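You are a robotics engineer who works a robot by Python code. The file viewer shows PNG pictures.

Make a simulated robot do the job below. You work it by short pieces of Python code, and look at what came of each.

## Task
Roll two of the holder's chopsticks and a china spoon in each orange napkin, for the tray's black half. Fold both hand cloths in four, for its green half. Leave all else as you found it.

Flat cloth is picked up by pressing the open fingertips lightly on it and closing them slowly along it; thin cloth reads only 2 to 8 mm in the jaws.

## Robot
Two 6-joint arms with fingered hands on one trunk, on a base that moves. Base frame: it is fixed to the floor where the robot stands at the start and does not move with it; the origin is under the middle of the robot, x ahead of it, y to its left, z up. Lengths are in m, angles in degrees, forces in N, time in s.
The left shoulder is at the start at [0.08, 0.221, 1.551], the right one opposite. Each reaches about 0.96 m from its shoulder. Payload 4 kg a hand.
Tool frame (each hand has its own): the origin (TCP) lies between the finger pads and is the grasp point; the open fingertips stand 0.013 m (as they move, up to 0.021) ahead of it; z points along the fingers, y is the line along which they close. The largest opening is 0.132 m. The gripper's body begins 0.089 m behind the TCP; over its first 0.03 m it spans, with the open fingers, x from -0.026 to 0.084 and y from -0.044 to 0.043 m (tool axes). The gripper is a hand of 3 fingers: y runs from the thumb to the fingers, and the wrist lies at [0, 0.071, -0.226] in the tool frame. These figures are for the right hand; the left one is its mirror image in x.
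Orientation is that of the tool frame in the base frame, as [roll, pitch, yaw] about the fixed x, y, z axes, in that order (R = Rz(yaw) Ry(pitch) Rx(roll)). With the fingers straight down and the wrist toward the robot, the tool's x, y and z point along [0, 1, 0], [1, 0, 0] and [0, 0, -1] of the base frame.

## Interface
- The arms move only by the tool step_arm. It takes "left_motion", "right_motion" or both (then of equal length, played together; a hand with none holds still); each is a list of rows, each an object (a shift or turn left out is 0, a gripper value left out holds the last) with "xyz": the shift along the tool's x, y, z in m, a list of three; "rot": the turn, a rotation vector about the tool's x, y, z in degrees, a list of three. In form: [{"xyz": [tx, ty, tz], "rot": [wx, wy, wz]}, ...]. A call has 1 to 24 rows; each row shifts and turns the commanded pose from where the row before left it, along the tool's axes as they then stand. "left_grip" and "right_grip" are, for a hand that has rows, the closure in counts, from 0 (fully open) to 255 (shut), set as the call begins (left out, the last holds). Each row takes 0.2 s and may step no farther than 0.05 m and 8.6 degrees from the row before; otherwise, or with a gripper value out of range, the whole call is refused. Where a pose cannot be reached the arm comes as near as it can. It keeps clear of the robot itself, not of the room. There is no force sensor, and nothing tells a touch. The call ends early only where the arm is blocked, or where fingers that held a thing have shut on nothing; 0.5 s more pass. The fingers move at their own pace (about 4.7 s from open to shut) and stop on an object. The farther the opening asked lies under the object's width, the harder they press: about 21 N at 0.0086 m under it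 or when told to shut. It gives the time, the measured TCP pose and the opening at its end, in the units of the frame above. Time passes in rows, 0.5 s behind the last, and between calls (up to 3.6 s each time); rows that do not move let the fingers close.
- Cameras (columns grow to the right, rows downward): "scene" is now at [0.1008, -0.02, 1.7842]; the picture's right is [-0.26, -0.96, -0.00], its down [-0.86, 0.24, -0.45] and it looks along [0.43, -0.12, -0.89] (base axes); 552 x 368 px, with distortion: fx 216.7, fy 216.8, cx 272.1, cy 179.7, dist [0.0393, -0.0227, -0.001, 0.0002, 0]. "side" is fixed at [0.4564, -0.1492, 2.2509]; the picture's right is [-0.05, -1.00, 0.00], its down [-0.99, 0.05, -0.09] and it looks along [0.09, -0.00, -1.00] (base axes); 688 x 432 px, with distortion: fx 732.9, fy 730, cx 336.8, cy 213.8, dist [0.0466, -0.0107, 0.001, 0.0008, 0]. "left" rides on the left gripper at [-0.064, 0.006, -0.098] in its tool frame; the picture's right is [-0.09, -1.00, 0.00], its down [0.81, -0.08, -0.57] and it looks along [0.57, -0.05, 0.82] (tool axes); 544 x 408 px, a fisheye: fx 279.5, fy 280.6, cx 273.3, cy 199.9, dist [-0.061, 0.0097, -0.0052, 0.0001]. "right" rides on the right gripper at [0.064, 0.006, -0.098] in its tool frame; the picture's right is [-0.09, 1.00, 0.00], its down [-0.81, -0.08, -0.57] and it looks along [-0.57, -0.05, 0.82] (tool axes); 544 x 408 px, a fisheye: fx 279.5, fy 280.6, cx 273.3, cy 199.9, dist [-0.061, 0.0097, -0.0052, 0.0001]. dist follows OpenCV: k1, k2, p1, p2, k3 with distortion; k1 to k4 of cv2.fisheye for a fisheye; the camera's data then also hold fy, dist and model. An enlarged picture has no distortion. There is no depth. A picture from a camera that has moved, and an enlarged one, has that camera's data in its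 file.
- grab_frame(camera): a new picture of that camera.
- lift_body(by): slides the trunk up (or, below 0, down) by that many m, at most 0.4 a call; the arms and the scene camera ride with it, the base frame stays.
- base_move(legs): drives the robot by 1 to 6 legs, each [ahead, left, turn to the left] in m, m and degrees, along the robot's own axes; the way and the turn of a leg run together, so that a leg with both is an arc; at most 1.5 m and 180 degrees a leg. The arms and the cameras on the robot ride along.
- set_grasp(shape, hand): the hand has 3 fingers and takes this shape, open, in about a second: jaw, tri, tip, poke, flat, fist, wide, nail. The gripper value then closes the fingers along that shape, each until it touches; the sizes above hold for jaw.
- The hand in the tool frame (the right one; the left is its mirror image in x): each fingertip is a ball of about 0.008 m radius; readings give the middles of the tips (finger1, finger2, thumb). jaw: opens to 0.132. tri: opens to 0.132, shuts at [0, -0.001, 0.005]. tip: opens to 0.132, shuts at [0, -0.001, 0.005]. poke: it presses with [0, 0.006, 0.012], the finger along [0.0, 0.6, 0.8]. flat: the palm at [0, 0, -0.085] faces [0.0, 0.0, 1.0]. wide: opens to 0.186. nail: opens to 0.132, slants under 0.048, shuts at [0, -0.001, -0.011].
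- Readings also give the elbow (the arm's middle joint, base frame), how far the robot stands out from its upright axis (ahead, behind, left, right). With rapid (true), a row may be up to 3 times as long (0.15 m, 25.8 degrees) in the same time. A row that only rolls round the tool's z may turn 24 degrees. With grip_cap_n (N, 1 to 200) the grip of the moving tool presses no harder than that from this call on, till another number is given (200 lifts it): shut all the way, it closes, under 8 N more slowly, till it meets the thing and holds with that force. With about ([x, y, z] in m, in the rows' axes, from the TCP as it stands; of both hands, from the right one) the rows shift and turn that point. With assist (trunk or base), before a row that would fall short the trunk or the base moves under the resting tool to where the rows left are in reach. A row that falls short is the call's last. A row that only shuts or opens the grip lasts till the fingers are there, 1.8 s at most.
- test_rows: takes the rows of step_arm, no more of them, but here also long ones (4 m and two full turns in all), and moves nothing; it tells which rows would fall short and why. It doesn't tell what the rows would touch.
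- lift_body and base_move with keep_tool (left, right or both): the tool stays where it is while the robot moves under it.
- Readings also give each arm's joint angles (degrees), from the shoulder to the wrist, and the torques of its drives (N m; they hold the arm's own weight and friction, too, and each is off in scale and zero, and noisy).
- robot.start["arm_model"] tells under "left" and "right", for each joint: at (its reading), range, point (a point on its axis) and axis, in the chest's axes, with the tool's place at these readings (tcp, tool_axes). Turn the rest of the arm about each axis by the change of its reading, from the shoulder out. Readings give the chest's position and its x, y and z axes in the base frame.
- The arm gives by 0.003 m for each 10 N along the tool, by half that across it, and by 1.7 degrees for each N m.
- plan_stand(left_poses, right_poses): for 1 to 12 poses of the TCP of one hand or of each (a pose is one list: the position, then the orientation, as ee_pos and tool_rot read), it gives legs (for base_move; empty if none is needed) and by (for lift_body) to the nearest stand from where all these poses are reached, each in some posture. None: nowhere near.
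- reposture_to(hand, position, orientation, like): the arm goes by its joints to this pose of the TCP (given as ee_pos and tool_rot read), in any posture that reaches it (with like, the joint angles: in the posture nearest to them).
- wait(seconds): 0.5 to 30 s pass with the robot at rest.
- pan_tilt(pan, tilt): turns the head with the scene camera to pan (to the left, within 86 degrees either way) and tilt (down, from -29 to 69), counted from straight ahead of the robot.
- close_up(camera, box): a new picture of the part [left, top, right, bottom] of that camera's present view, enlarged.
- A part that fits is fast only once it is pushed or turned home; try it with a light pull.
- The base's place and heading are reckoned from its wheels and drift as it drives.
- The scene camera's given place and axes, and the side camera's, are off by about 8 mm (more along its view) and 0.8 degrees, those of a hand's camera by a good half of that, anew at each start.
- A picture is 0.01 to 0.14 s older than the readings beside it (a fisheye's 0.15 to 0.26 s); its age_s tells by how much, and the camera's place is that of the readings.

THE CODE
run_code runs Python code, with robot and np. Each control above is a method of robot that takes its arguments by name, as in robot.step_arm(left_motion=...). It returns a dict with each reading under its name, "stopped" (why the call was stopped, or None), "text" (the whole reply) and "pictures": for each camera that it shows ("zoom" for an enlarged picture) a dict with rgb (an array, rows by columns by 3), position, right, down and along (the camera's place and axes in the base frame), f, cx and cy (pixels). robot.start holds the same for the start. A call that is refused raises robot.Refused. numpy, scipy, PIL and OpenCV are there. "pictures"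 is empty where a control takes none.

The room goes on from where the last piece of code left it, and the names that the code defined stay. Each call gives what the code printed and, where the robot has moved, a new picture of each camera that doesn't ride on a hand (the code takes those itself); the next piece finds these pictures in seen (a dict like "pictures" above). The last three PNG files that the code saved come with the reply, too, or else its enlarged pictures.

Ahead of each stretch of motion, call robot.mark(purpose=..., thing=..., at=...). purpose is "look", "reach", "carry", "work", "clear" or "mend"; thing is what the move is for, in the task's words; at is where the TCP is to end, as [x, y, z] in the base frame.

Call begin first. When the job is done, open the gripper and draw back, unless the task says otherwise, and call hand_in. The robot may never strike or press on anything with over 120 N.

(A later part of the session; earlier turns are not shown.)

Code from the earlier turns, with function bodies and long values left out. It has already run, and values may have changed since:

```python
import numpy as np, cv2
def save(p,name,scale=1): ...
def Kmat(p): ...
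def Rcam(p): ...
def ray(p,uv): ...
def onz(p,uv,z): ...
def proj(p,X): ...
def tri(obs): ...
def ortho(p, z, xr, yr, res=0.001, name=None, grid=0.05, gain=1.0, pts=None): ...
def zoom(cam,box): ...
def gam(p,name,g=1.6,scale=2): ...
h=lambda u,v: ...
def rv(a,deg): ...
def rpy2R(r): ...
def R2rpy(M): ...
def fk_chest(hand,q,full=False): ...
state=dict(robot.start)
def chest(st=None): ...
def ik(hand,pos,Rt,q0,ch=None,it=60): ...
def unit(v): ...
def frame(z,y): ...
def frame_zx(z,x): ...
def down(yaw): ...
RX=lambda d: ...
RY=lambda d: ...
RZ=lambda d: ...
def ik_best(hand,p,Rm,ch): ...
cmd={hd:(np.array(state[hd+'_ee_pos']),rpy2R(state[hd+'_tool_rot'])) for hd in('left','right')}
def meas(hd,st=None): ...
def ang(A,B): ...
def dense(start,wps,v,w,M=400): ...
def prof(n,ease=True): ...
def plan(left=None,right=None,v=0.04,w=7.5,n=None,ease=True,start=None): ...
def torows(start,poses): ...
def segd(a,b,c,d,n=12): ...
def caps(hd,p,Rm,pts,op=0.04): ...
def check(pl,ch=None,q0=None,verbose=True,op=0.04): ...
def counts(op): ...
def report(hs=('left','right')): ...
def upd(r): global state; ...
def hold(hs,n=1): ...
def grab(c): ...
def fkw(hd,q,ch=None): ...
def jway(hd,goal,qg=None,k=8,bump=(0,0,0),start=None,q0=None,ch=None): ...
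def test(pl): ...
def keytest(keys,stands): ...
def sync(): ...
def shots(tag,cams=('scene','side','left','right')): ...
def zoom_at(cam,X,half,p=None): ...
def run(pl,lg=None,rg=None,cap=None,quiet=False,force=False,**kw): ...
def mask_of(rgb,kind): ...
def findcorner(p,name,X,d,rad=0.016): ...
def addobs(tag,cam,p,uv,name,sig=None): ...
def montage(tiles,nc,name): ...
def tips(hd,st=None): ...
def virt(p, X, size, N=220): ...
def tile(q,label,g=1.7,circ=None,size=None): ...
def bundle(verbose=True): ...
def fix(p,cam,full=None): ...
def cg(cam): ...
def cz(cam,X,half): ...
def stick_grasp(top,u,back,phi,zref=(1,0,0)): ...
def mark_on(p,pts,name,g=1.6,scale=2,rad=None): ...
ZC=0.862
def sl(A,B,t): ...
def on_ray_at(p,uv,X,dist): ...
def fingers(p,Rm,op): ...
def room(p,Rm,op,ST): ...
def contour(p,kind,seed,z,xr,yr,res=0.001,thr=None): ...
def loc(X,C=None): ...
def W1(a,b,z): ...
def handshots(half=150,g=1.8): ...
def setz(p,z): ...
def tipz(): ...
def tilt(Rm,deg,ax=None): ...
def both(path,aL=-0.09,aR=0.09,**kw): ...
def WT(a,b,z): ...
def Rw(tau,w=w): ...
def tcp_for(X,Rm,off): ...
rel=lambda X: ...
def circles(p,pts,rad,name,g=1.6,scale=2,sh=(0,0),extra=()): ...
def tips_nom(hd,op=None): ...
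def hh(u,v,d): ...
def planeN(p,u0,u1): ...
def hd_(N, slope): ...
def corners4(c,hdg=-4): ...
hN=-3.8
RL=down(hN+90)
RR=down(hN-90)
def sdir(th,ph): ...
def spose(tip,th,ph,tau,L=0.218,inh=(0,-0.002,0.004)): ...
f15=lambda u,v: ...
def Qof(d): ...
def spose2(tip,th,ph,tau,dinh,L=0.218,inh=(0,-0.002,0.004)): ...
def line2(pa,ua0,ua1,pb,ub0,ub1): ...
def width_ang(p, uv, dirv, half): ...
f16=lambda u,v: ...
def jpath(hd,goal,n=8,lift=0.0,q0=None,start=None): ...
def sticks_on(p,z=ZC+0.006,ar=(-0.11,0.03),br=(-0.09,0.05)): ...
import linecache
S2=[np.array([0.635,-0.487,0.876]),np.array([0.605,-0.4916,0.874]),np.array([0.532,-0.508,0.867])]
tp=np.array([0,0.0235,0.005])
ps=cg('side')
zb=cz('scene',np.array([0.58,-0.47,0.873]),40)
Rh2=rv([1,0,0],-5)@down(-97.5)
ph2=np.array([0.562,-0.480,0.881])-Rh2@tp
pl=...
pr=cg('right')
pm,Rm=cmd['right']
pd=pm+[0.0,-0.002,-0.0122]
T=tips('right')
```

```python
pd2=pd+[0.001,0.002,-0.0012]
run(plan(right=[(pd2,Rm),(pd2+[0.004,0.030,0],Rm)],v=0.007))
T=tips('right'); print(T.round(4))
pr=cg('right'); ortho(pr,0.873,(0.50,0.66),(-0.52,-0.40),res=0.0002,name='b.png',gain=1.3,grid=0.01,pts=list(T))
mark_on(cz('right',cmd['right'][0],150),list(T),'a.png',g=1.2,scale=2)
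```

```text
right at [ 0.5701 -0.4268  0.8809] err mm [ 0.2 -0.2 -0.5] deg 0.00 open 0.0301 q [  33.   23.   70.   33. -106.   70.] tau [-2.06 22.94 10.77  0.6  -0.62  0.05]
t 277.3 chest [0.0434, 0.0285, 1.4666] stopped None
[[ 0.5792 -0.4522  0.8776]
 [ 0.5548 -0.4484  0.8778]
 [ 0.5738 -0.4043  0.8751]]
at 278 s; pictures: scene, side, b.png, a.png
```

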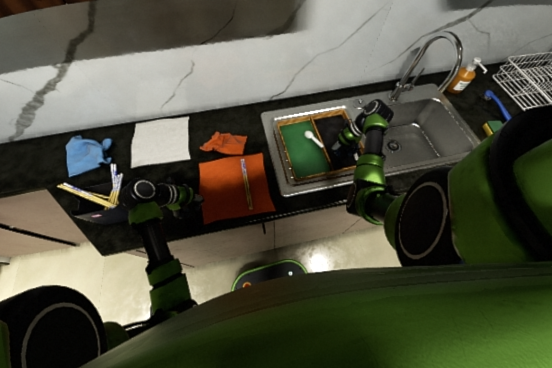

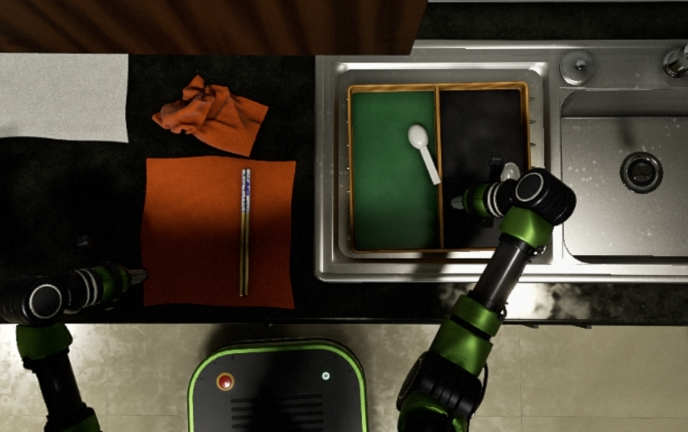

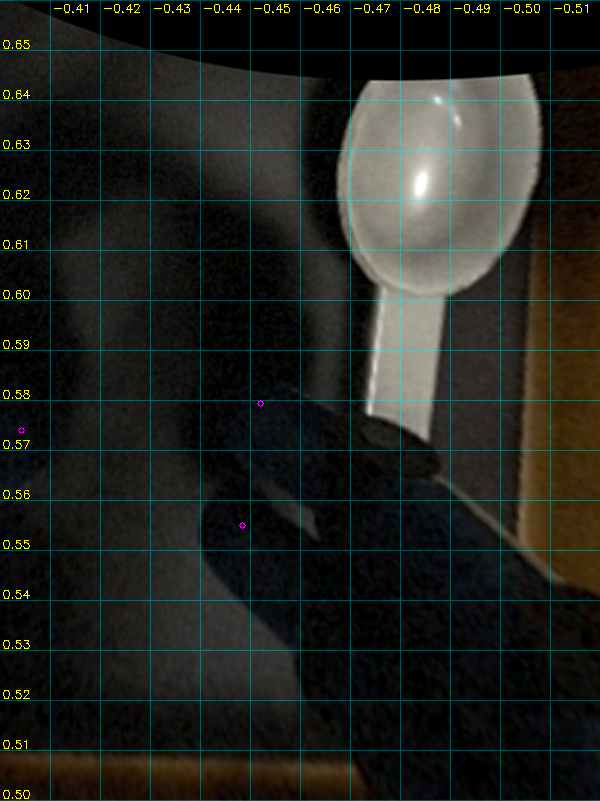

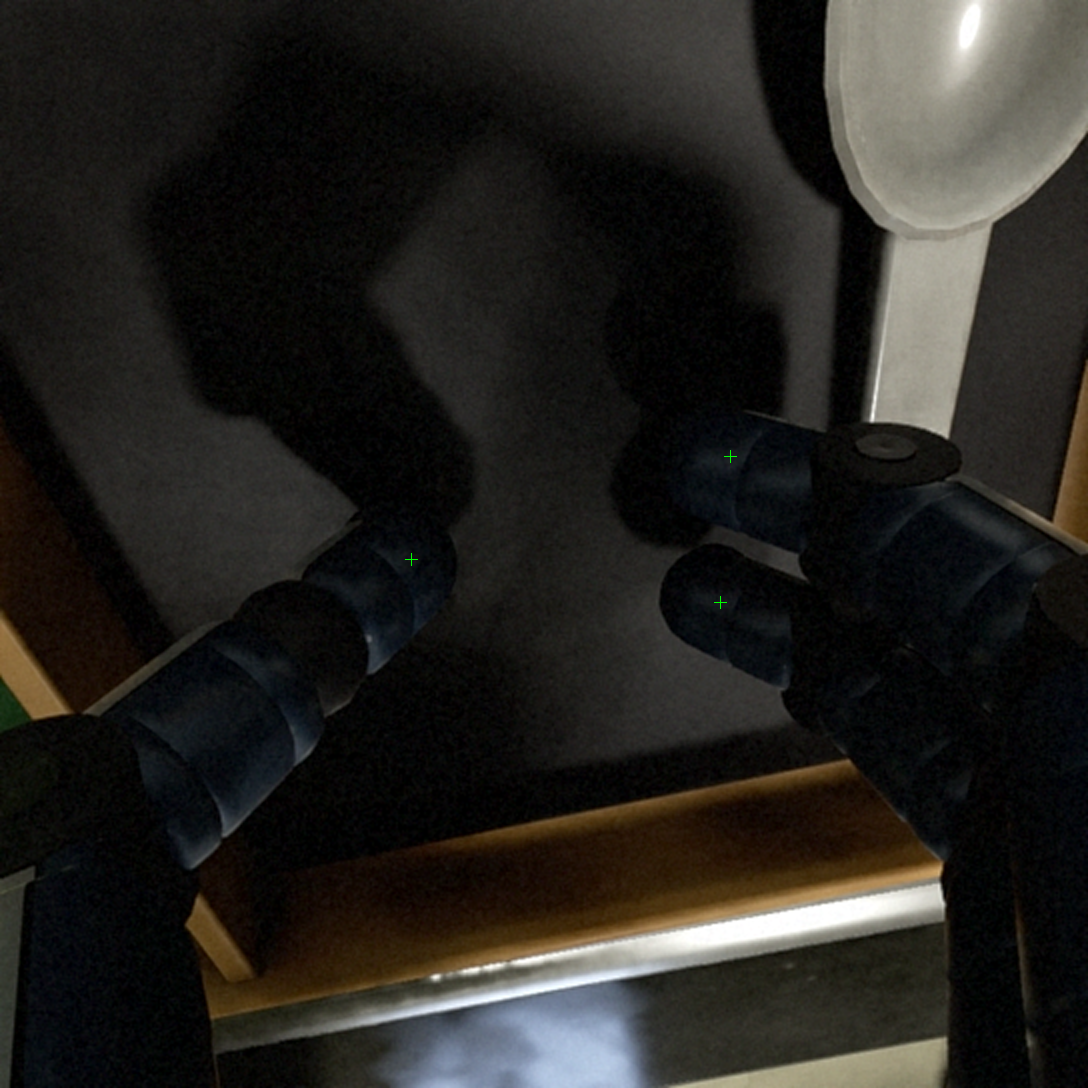

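```python
sync(); pm,Rm=cmd['right']
hs=-6.5; us=np.array([np.cos(np.radians(hs)),np.sin(np.radians(hs)),0]); ls=np.array([-us[1],us[0],0])
neck=np.array([0.6015,-0.4825,0]); g0=neck-us*0.021
Rg=down(-90+hs); opw=0.095
pg=g0+ls*(opw/2+0.0085-0.0178)+[0,0,0.880]
robot.mark(purpose='reach',thing='china spoon in the black half',at=pg.round(3).tolist())
run(plan(right=[(pm+[0,0.002,0.022],sl(Rm,Rg,0.5))],v=0.012,n=3),quiet=True)
run(plan(right=[(pg+[0,0,0.022],Rg)],n=11),rg=counts(opw))
T=tips('right'); print(T.round(4)); print(state['right_fingertips'])
pr=cg('right'); ortho(pr,0.872,(0.50,0.66),(-0.54,-0.34),res=0.00025,name='b.png',gain=1.3,grid=0.01,pts=list(T))
mark_on(pr,list(T)+[t*[1,1,0]+[0,0,0.875] for t in T],'a.png',g=1.3,scale=2)
```

```text
right at [ 0.5847 -0.4417  0.9023] err mm [-0.3  0.5  0.3] deg 0.51 open 0.0958 q [  35.   28.   64.   37. -109.   69.] tau [-0.99 26.83 10.15  0.49 -0.56 -0.07]
t 282.0 chest [0.0433, 0.0284, 1.4666] stopped None
[[ 0.5897 -0.4982  0.8975]
 [ 0.5663 -0.4942  0.8967]
 [ 0.5923 -0.3852  0.898 ]]
[[0.0118, 0.0555, 0.0051], [-0.012, 0.0543, 0.0059], [0.0008, -0.057, 0.004]]
at 282 s; pictures: scene, side, b.png, a.png
```

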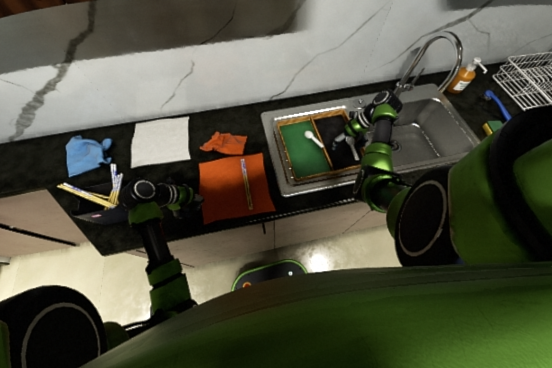

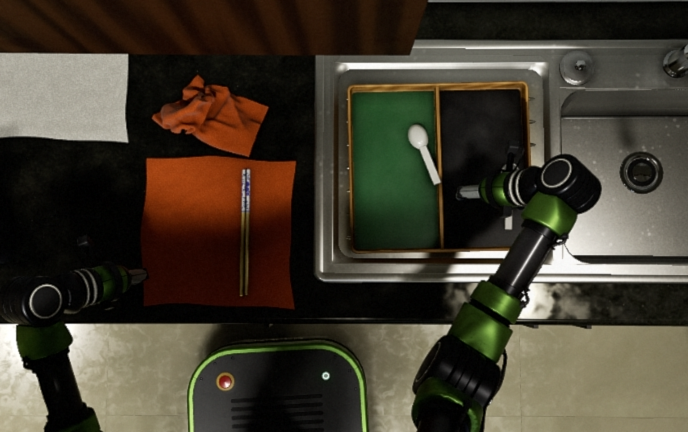

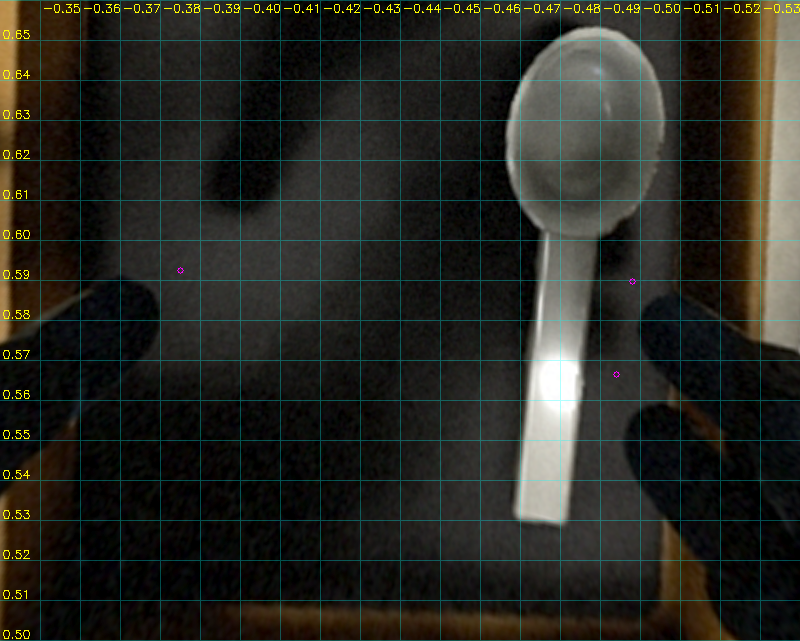

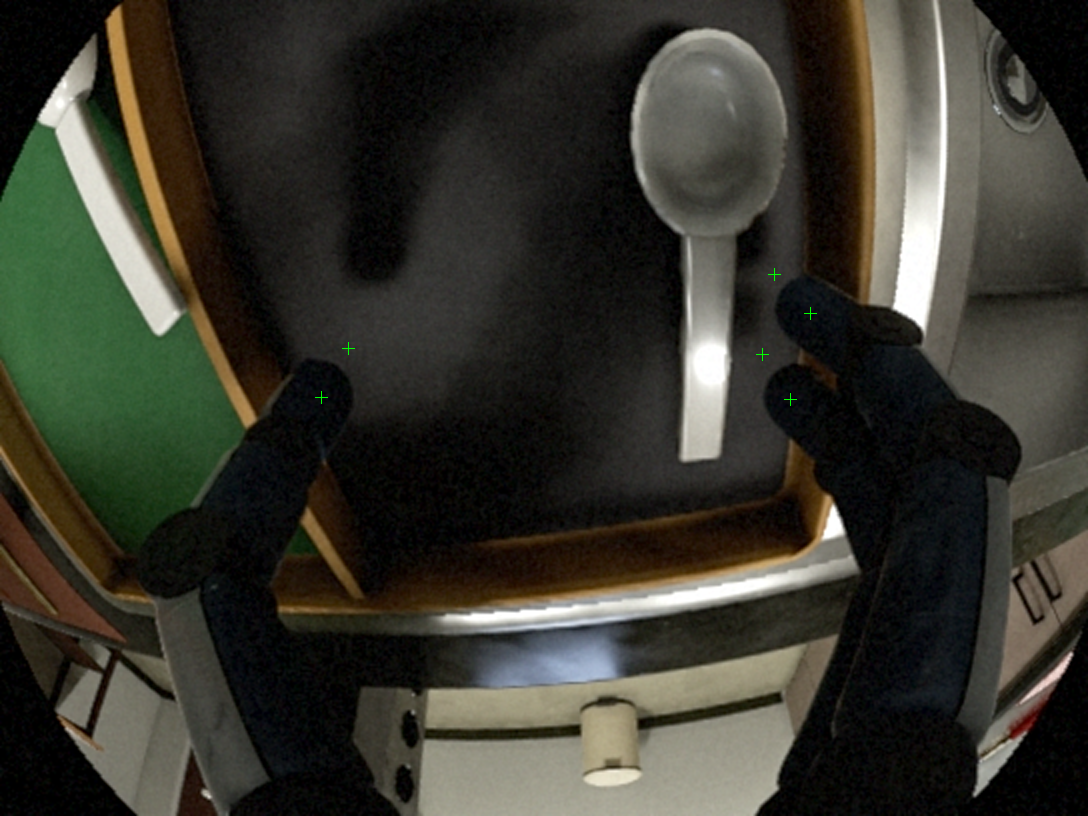

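```python
pm,Rm=meas('right')
for uv in [(888,325),(975,440)]:
    d=Rm.T@ray(pr,h(*uv))[0]; o=Rm.T@(pr['position']-pm)
    for xx in (0.020,0.023):
        q=o+d*(xx-o[0])/d[0]; print(uv,xx,q.round(4),(pm+Rm@q-[0,0,0.022]).round(4))
```

```text
(888, 325) 0.02 [ 0.02    0.0624 -0.0167] [ 0.5971 -0.5059  0.8973]
(888, 325) 0.023 [ 0.023   0.0582 -0.0221] [ 0.6006 -0.5021  0.9027]
(975, 440) 0.02 [ 0.02    0.0592 -0.0513] [ 0.5976 -0.5026  0.9319]
(975, 440) 0.023 [ 0.023   0.0553 -0.0544] [ 0.601  -0.4991  0.935 ]
at 282 s; pictures: none, as the robot has not moved
```

```python
sync(); pm,Rm=cmd['right']
pg=np.array([pm[0]+0.001,pm[1]-0.0008,0.8805])
run(plan(right=[(pg,Rg)],v=0.010))
print(tips('right').round(4))
run(hold(['right'],5),rg=counts(0.058),cap=10)
T=tips('right'); print(T.round(4))
pr=cg('right'); ortho(pr,0.872,(0.50,0.66),(-0.54,-0.34),res=0.00025,name='b.png',gain=1.3,grid=0.01,pts=list(T))
mark_on(pr,list(T),'a.png',g=1.3,scale=2)
```

```text
right at [ 0.5852 -0.4423  0.8801] err mm [-0.5  0.2 -0.4] deg 0.37 open 0.0958 q [  35.   29.   58.   36. -106.   66.] tau [-1.660e+00  2.740e+01  1.004e+01  5.400e-01 -6.000e-01  2.000e-02]
t 283.2 chest [0.0434, 0.0284, 1.4666] stopped None
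[[ 0.5907 -0.4987  0.8747]
 [ 0.5672 -0.4949  0.874 ]
 [ 0.5923 -0.3857  0.8764]]
right at [ 0.5855 -0.4424  0.8802] err mm [-0.2  0.1 -0.3] deg 0.33 open 0.058 q [  35.   30.   58.   36. -106.   66.] tau [-1.67 26.   10.17  0.61 -0.71  0.07]
t 285.1 chest [0.0433, 0.0284, 1.4666] stopped None
[[ 0.5931 -0.4806  0.8747]
 [ 0.5695 -0.4786  0.8739]
 [ 0.5894 -0.4044  0.8763]]
at 285 s; pictures: scene, side, b.png, a.png
```

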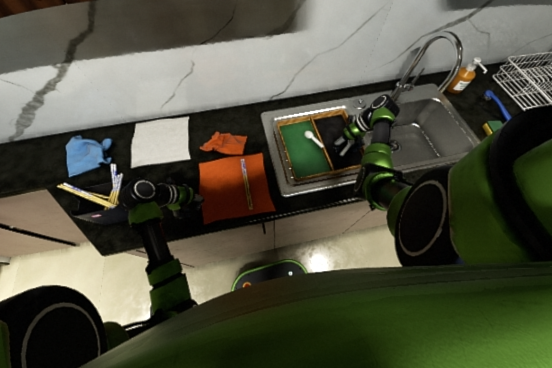

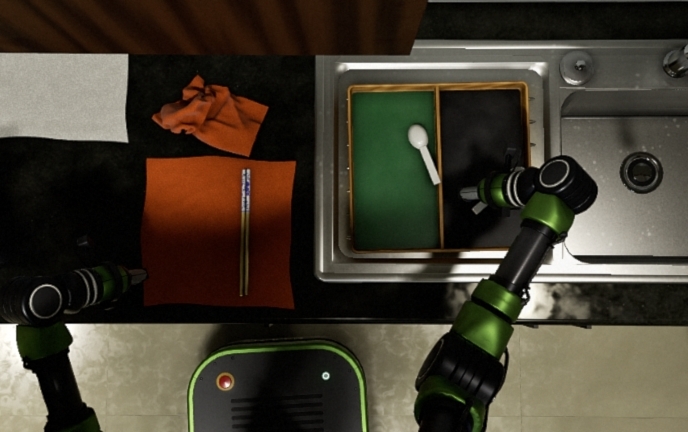

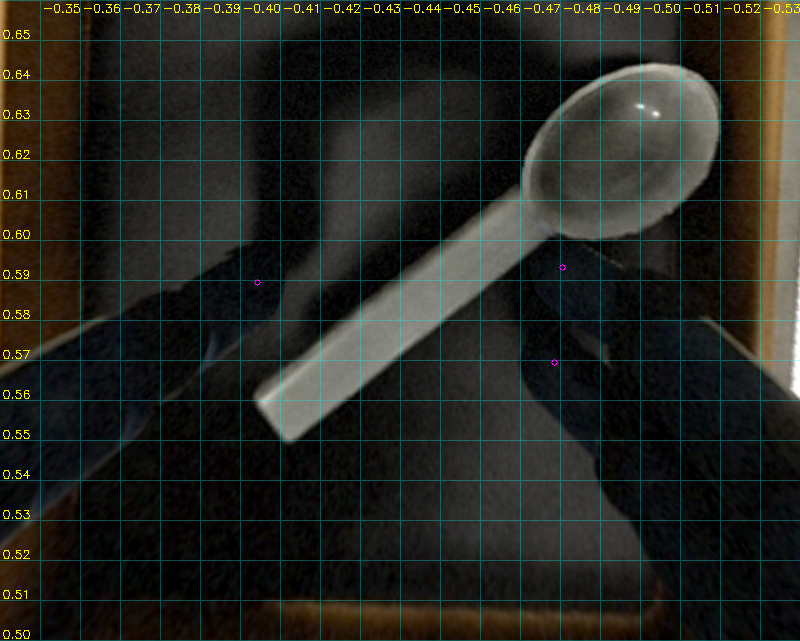

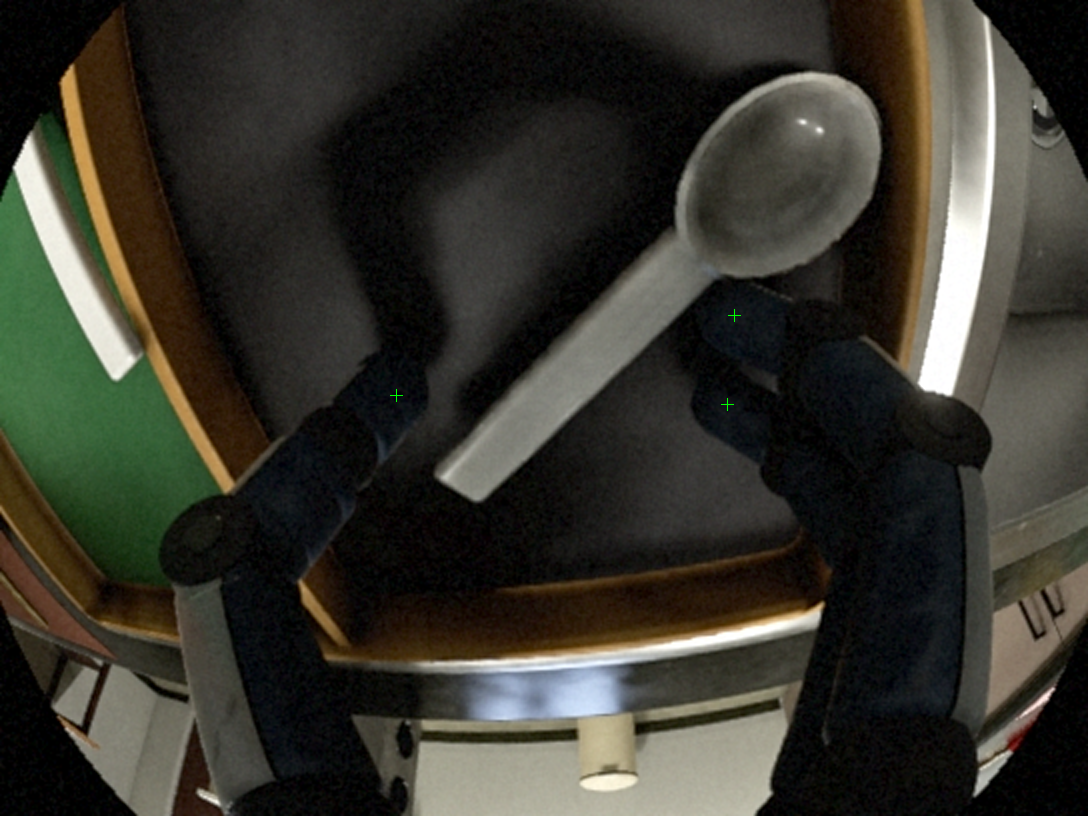

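```python
nk=onz(pr,h(697,252),0.876); en=onz(pr,h(458,487),0.870); print(nk,en)
us=unit((nk-en)*[1,1,0]); hs=np.degrees(np.arctan2(us[1],us[0])); print(hs)
sp2=nk-us*0.023; sp2[2]=0.881; Rs2=down(hs-90)
pl=plan(right=[(sp2+[-0.003,0.005,0.002],sl(Rg,Rs2,0.6)),(sp2,Rs2)],v=0.01,w=7)
run(pl,rg=counts(0.034))
T=tips('right'); print(T.round(4))
mark_on(cz('right',sp2,170),list(T),'a.png',g=1.2,scale=1.5)
run(hold(['right']),rg=255,cap=10)
print(state['right_fingertips'])
mark_on(cz('right',sp2,170),list(tips('right')),'b.png',g=1.2,scale=1.5)
```

```text
[ 0.6092269  -0.47315955  0.876     ] [ 0.55387597 -0.40746201  0.87      ]
-49.885474965220055
right at [ 0.5938 -0.4557  0.8804] err mm [-0.6 -0.1 -0.6] deg 0.24 open 0.0335 q [ 37.  22.  70.  39. -83. 101.] tau [-9.500e-01  2.332e+01  1.110e+01  7.700e-01 -1.500e-01  2.000e-02]
t 287.5 chest [0.0432, 0.0285, 1.4666] stopped None
[[ 0.5821 -0.4806  0.8755]
 [ 0.5673 -0.463   0.8743]
 [ 0.614  -0.4387  0.8767]]
right at [ 0.5941 -0.4551  0.8802] err mm [-0.3  0.5 -0.8] deg 0.30 open 0.0109 q [ 36.  22.  70.  39. -83. 101.] tau [-1.39 24.02 11.11  0.64 -0.31  0.  ]
t 289.3 chest [0.0432, 0.0285, 1.4666] stopped None
[[0.0123, 0.0143, 0.0049], [-0.0117, 0.0121, 0.0054], [-0.0007, -0.0147, 0.0031]]
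at 289 s; pictures: scene, side, a.png, b.png
```

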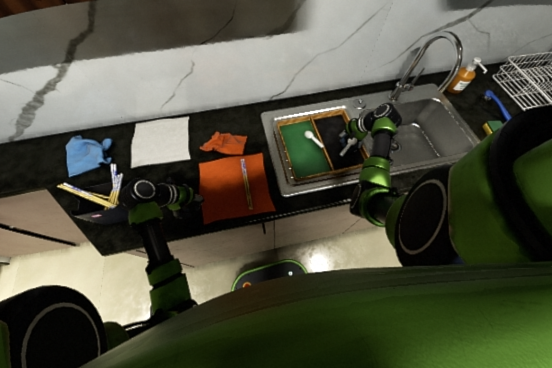

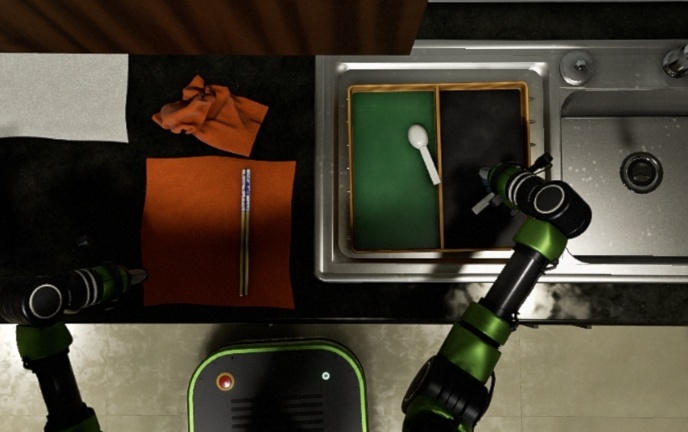

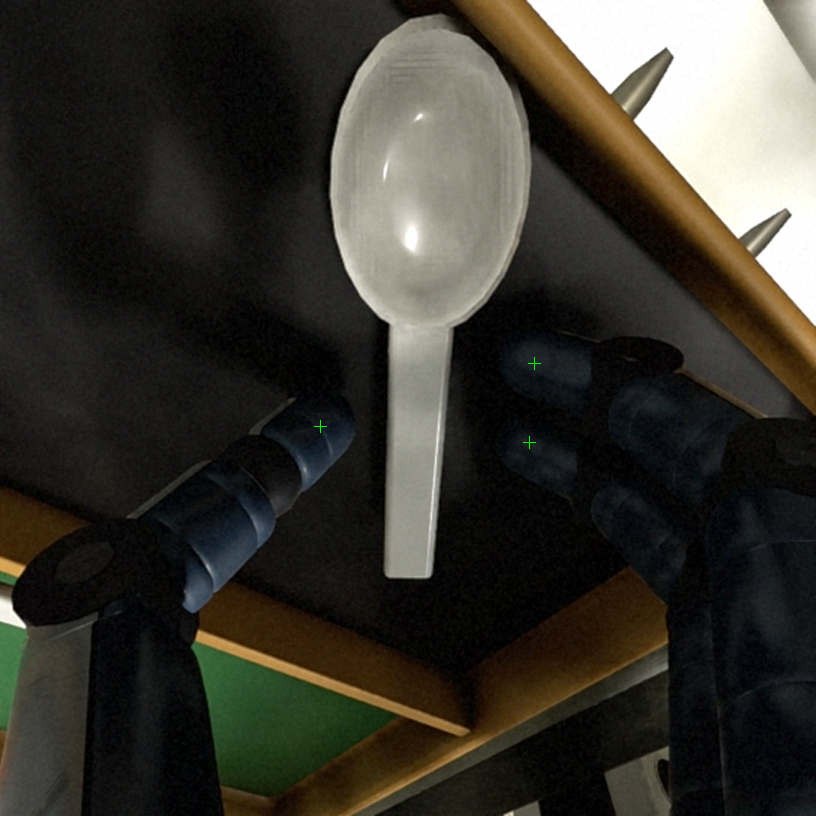

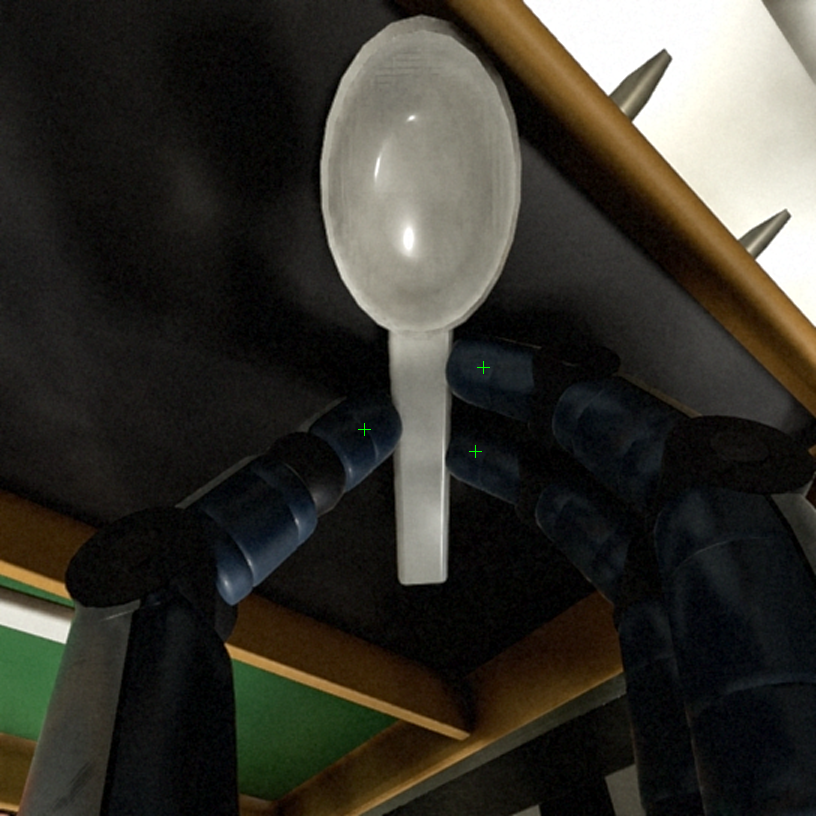

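```python
pm,Rm=meas('right'); z_=cz('right',sp2,170)
def intool(p,uv,zt,hd='right'):
    pm,Rm=meas(hd); d=Rm.T@ray(p,uv)[0]; o=Rm.T@(p['position']-pm); return o+d*(zt-o[2])/d[2]
A=intool(z_,f15(421,17),-0.002); B=intool(z_,f15(423,583),0.009); N_=intool(z_,f15(421,333),0.003); print(A,N_,B)
dsk=np.degrees(np.arctan2(A[1]-B[1],A[0]-B[0])); print('skew',dsk)
Rr=down(-90+hN+dsk); spl=W1(0.0,-0.0152,0.0165)
print('spoon ends',loc(spl+Rr@A),loc(spl+Rr@B))
robot.mark(purpose='carry',thing='china spoon to the napkin',at=spl.round(3).tolist())
pl=plan(right=[(sp2+[-0.001,0.004,0.035],Rs2),([0.585,-0.36,0.96],sl(Rs2,Rr,0.25)),([0.555,0.0,0.945],sl(Rs2,Rr,0.93)),(spl+[0,0,0.02],Rr)],v=0.035)
pl2=dict(pl); pl2['left']=[cmd['left']]*len(pl['right']); check(pl2,op=0.012)
run(pl)
p,Rm=meas('right'); pts=[p+Rm@X for X in (A,N_,B)]
pr=cg('right'); mark_on(pr,pts+[W1(a,b,0.0066) for a in(-0.05,0,0.05) for b in(-0.0443,)],'a.png')
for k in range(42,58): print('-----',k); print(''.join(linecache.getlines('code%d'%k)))
```

```text
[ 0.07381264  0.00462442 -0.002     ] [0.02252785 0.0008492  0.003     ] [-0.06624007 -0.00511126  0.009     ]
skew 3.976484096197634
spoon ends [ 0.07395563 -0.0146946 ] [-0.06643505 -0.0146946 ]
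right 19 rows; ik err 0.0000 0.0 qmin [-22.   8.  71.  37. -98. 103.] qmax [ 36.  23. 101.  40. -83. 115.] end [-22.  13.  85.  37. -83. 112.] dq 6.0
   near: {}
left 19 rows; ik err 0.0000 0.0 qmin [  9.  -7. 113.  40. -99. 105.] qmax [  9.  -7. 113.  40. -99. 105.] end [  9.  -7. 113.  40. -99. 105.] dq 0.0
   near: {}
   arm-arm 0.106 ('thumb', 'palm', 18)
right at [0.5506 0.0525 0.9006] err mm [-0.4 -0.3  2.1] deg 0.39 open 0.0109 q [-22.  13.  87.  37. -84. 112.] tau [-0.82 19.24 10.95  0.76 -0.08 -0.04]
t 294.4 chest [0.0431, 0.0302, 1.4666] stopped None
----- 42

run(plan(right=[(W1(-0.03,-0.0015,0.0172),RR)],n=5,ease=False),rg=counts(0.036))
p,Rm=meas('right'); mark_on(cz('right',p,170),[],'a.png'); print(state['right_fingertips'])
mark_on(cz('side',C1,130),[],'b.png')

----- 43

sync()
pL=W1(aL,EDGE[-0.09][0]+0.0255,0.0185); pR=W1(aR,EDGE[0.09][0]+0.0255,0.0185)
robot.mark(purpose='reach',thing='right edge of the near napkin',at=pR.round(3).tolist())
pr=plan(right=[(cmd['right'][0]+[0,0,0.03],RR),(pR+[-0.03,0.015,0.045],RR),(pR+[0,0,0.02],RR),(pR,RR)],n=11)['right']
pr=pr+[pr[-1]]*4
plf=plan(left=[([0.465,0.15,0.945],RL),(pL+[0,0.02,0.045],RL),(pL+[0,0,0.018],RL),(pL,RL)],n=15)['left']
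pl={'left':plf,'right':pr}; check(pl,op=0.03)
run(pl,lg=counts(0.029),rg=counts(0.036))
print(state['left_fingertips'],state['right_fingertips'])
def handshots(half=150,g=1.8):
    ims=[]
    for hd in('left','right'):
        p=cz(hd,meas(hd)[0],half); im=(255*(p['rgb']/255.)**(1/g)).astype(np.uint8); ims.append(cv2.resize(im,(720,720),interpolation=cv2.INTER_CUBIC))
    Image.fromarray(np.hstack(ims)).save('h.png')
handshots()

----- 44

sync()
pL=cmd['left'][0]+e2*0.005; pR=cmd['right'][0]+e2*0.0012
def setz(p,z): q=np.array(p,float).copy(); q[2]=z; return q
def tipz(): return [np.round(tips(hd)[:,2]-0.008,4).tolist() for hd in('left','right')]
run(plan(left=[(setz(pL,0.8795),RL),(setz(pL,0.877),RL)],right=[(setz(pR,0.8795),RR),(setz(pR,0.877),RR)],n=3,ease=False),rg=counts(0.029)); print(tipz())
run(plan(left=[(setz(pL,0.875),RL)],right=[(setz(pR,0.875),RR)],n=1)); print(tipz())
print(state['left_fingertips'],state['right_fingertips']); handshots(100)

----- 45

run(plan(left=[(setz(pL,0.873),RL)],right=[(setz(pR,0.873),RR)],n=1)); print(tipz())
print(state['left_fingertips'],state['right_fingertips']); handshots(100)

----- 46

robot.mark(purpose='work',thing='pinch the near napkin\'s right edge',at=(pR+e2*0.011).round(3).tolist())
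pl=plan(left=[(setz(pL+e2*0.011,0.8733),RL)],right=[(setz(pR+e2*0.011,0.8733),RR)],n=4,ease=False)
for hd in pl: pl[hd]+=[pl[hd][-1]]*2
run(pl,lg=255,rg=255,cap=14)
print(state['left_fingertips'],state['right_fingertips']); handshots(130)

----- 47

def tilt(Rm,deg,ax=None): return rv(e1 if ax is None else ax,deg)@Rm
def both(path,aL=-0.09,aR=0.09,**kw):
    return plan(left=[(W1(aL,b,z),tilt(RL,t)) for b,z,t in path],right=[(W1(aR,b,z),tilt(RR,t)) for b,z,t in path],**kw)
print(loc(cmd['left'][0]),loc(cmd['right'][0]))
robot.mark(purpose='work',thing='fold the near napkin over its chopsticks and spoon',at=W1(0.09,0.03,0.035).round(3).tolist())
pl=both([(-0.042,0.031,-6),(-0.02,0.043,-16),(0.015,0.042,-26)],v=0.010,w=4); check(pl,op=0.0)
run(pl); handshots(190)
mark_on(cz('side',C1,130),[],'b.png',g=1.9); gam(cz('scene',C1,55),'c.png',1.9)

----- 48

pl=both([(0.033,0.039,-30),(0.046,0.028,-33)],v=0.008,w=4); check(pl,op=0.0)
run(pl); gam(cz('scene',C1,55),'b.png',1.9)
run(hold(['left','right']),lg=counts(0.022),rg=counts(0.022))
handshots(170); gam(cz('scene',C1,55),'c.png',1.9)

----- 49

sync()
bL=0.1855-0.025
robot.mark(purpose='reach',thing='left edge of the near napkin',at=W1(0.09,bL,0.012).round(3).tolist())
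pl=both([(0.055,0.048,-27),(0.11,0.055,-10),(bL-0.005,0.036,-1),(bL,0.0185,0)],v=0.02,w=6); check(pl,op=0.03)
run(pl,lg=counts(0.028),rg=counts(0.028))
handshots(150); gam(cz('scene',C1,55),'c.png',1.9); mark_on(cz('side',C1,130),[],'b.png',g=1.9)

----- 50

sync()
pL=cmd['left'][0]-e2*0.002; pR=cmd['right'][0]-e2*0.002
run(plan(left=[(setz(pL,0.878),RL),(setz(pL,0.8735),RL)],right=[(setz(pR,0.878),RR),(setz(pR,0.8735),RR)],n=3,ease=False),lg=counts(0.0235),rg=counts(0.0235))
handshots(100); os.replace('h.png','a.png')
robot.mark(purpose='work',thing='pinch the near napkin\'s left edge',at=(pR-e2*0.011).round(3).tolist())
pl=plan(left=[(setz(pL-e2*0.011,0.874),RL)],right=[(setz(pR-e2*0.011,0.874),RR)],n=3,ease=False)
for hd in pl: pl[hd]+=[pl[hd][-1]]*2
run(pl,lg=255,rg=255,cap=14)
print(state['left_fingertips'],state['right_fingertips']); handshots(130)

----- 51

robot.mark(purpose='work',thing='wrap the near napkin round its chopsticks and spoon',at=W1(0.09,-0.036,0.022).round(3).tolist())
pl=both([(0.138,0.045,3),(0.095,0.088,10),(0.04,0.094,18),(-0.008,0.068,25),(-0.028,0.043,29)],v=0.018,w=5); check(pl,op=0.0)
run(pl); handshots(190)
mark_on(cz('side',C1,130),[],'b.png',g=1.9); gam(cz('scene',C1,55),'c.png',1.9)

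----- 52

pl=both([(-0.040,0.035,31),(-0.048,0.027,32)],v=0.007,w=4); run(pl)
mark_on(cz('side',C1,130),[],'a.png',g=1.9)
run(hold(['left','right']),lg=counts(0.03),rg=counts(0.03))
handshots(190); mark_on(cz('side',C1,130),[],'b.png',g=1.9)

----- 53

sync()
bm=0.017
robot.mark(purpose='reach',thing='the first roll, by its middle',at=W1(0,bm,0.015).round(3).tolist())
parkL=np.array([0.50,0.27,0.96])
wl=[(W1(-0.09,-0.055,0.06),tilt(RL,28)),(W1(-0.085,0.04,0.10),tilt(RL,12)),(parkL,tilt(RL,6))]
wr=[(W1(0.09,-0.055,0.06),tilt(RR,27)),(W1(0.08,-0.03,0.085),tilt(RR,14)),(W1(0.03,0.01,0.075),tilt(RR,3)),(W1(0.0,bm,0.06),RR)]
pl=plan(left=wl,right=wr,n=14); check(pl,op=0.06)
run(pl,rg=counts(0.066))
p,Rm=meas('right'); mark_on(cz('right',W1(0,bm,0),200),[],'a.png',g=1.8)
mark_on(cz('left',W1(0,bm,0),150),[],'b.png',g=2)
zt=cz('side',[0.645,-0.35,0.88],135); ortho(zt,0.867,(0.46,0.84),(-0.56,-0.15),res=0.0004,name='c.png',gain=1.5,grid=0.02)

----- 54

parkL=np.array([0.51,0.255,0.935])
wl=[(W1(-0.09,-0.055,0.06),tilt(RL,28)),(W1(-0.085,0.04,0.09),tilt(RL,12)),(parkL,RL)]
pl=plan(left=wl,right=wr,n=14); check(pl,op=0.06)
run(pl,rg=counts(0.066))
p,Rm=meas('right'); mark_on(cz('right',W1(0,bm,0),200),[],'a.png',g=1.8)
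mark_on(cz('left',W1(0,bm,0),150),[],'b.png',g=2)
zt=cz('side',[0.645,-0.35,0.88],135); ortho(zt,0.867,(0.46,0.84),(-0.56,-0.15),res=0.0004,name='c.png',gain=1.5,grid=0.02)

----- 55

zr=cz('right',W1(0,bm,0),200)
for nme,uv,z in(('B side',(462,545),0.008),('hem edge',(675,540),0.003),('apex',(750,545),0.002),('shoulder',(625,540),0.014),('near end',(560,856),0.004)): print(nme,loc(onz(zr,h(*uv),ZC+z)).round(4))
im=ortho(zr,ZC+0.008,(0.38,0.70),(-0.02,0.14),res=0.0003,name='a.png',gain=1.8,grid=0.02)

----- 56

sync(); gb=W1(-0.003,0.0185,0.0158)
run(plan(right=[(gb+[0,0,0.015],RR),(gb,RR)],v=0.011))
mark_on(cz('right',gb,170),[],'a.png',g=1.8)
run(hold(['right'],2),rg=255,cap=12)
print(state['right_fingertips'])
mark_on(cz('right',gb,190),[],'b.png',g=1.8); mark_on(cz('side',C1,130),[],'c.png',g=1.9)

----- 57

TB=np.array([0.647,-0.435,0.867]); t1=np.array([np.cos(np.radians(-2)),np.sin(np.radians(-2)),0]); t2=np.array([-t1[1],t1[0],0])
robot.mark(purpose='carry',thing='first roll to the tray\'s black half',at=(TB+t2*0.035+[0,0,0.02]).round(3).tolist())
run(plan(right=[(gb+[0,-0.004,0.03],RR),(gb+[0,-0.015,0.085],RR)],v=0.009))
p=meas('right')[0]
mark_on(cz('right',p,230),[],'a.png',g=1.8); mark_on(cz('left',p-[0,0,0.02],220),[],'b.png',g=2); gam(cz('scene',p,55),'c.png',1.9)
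at 294 s; pictures: scene, side, a.png
```

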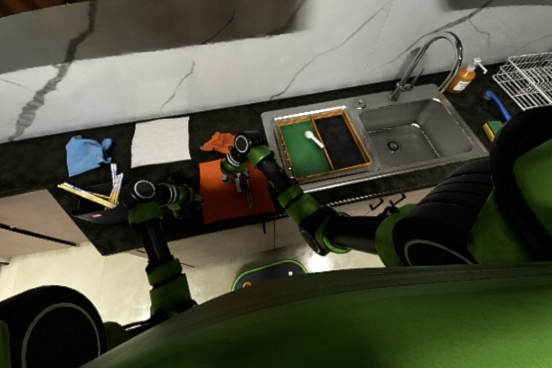

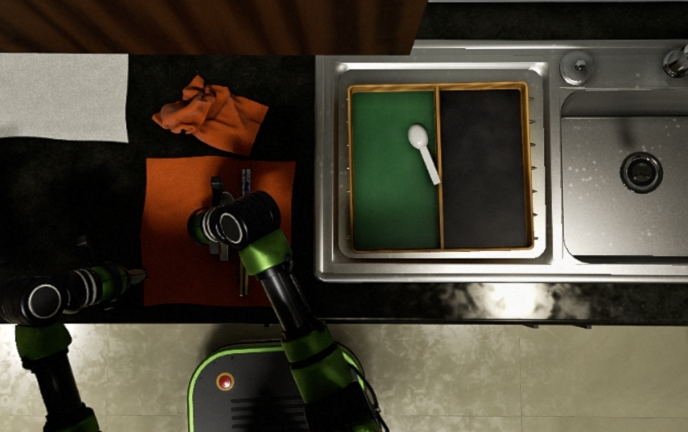

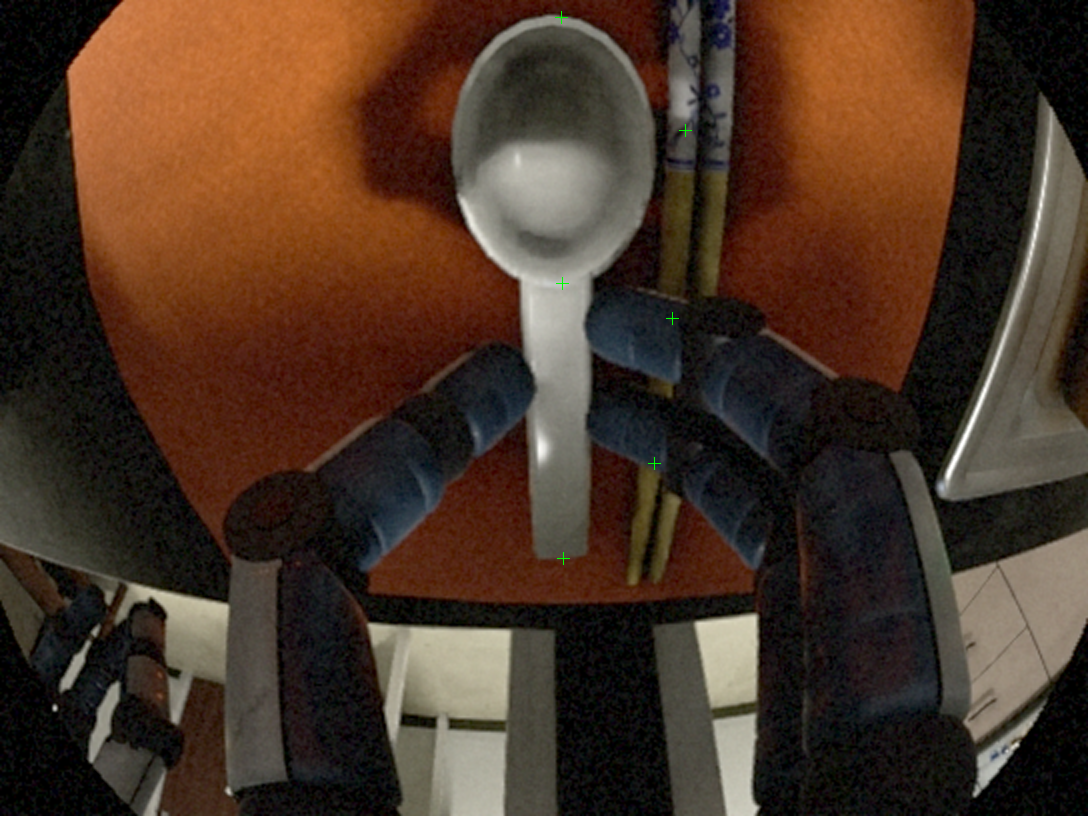

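```python
sync()
spl=W1(0.0,-0.0150,0.0158)
run(plan(right=[(spl,Rr)],v=0.008))
run(hold(['right']),rg=counts(0.020))
pr=cg('right'); mark_on(pr,[W1(a,b,0.0066) for a in(-0.05,0.05) for b in(-0.0443,)],'a.png')
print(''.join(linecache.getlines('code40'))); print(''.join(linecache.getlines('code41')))
```

```text
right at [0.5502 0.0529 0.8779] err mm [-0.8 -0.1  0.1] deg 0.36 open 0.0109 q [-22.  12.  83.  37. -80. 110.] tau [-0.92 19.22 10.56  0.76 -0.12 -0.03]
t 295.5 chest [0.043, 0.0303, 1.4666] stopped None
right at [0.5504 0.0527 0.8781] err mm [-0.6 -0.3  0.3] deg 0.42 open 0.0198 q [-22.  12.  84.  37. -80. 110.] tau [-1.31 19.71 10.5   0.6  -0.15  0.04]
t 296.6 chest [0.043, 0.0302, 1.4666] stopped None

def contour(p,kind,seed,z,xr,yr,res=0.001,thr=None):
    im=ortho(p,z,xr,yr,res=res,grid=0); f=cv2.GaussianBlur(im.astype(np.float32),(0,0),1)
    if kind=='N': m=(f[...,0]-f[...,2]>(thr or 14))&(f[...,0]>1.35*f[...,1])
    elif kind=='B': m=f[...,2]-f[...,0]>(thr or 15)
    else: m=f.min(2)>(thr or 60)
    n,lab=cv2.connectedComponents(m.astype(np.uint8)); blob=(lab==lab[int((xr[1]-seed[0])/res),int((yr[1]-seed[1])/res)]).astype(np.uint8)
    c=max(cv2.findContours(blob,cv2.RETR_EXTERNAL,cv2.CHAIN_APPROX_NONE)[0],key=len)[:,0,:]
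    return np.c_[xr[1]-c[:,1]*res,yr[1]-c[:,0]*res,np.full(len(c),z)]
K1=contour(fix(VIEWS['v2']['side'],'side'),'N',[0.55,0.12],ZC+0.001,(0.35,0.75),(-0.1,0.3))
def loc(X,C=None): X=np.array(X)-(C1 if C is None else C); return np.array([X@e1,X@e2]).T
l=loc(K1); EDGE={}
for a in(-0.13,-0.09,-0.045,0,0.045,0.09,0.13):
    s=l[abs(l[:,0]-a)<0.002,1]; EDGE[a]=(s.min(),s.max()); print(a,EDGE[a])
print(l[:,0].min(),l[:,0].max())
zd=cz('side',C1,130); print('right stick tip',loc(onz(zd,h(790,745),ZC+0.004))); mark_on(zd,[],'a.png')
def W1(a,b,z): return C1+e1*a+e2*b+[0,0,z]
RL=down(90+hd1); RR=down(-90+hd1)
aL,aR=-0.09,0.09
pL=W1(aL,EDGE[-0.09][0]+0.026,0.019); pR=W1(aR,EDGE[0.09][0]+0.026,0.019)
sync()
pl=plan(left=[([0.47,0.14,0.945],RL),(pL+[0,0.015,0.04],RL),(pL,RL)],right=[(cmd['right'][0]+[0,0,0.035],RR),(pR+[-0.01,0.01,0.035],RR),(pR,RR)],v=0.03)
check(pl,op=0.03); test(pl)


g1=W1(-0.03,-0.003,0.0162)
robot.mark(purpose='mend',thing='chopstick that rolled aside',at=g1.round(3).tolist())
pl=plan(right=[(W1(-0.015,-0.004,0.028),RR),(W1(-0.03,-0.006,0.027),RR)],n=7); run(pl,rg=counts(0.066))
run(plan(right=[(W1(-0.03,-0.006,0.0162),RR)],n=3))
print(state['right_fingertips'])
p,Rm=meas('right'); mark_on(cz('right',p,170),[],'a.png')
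at 297 s; pictures: scene, side, a.png
```

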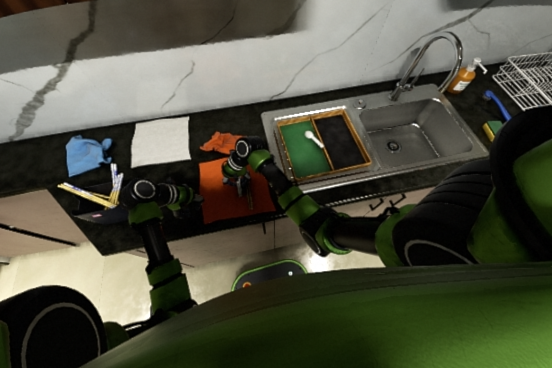

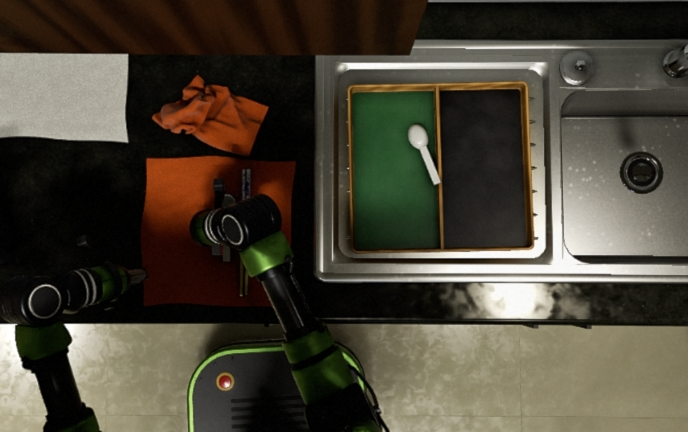

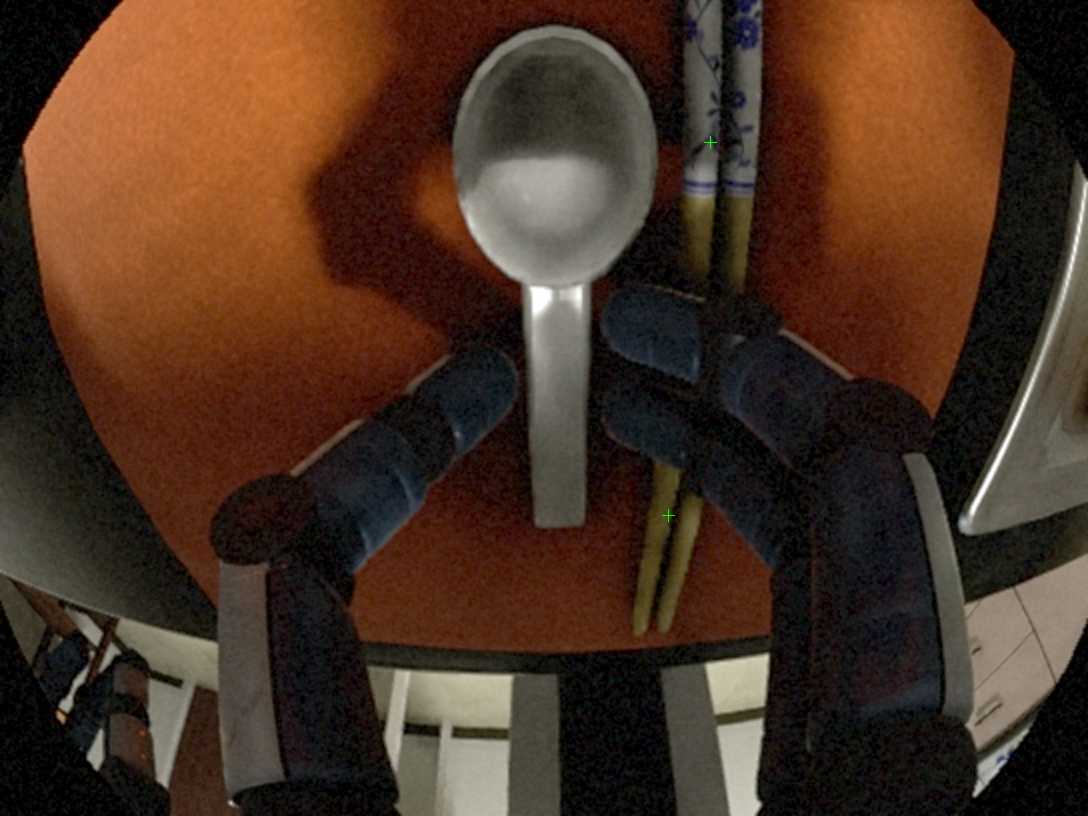

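```python
K2=contour(ps,'N',[0.55,0.12],ZC+0.001,(0.35,0.692),(-0.1,0.3))
l=loc(K2); EDGE={}
for a in(-0.13,-0.09,-0.045,0,0.045,0.09,0.12):
    s=l[abs(l[:,0]-a)<0.002,1]; EDGE[a]=(s.min().round(4),s.max().round(4)); print(a,EDGE[a])
sync(); aL,aR=-0.09,0.09
pL=W1(aL,EDGE[-0.09][0]+0.028,0.0195); pR=W1(aR,EDGE[0.09][0]+0.026,0.0195)
pr_=plan(right=[(cmd['right'][0]+[0,0,0.032],Rr),(pR+[-0.03,0.02,0.048],RR),(pR+[0,0,0.02],RR),(pR,RR)],n=11)['right']
pr_=pr_+[pr_[-1]]*4
plf=plan(left=[([0.455,0.14,0.94],sl(cmd['left'][1],RL,0.5)),(pL+[0,0.03,0.047],RL),(pL+[0,0,0.018],RL),(pL,RL)],n=15)['left']
pl={'left':plf,'right':pr_}; check(pl,op=0.03); test(pl)
```

```text
-0.13 (np.float64(-0.144), np.float64(0.1388))
-0.09 (np.float64(-0.1363), np.float64(0.1373))
-0.045 (np.float64(-0.1344), np.float64(0.1454))
0 (np.float64(-0.1364), np.float64(0.1494))
0.045 (np.float64(-0.1354), np.float64(0.1464))
0.09 (np.float64(-0.1394), np.float64(0.1444))
0.12 (np.float64(-0.1434), np.float64(0.1454))
left 15 rows; ik err 0.0000 0.0 qmin [-32.  -7.  95.  35. -99. 106.] qmax [  7.   3. 116.  40. -79. 120.] end [-32.   3.  95.  35. -79. 118.] dq 4.0
   near: {}
right 15 rows; ik err 0.0000 0.0 qmin [-22.  13.  71.  37. -90. 100.] qmax [ -8.  21.  89.  39. -82. 114.] end [ -8.  21.  71.  39. -84. 100.] dq 5.0
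   near: {}
   arm-arm 0.04 ('palm', 'fore', 12)
every row is in reach
left fingertips at the last pose, as now bent (base frame): [[0.468, -0.017, 0.876], [0.444, -0.015, 0.876], [0.454, -0.053, 0.877]]
right fingertips at the last pose, as now bent (base frame): [[0.645, -0.068, 0.876], [0.621, -0.068, 0.876], [0.636, -0.031, 0.877]]
at 297 s; pictures: scene, side
```

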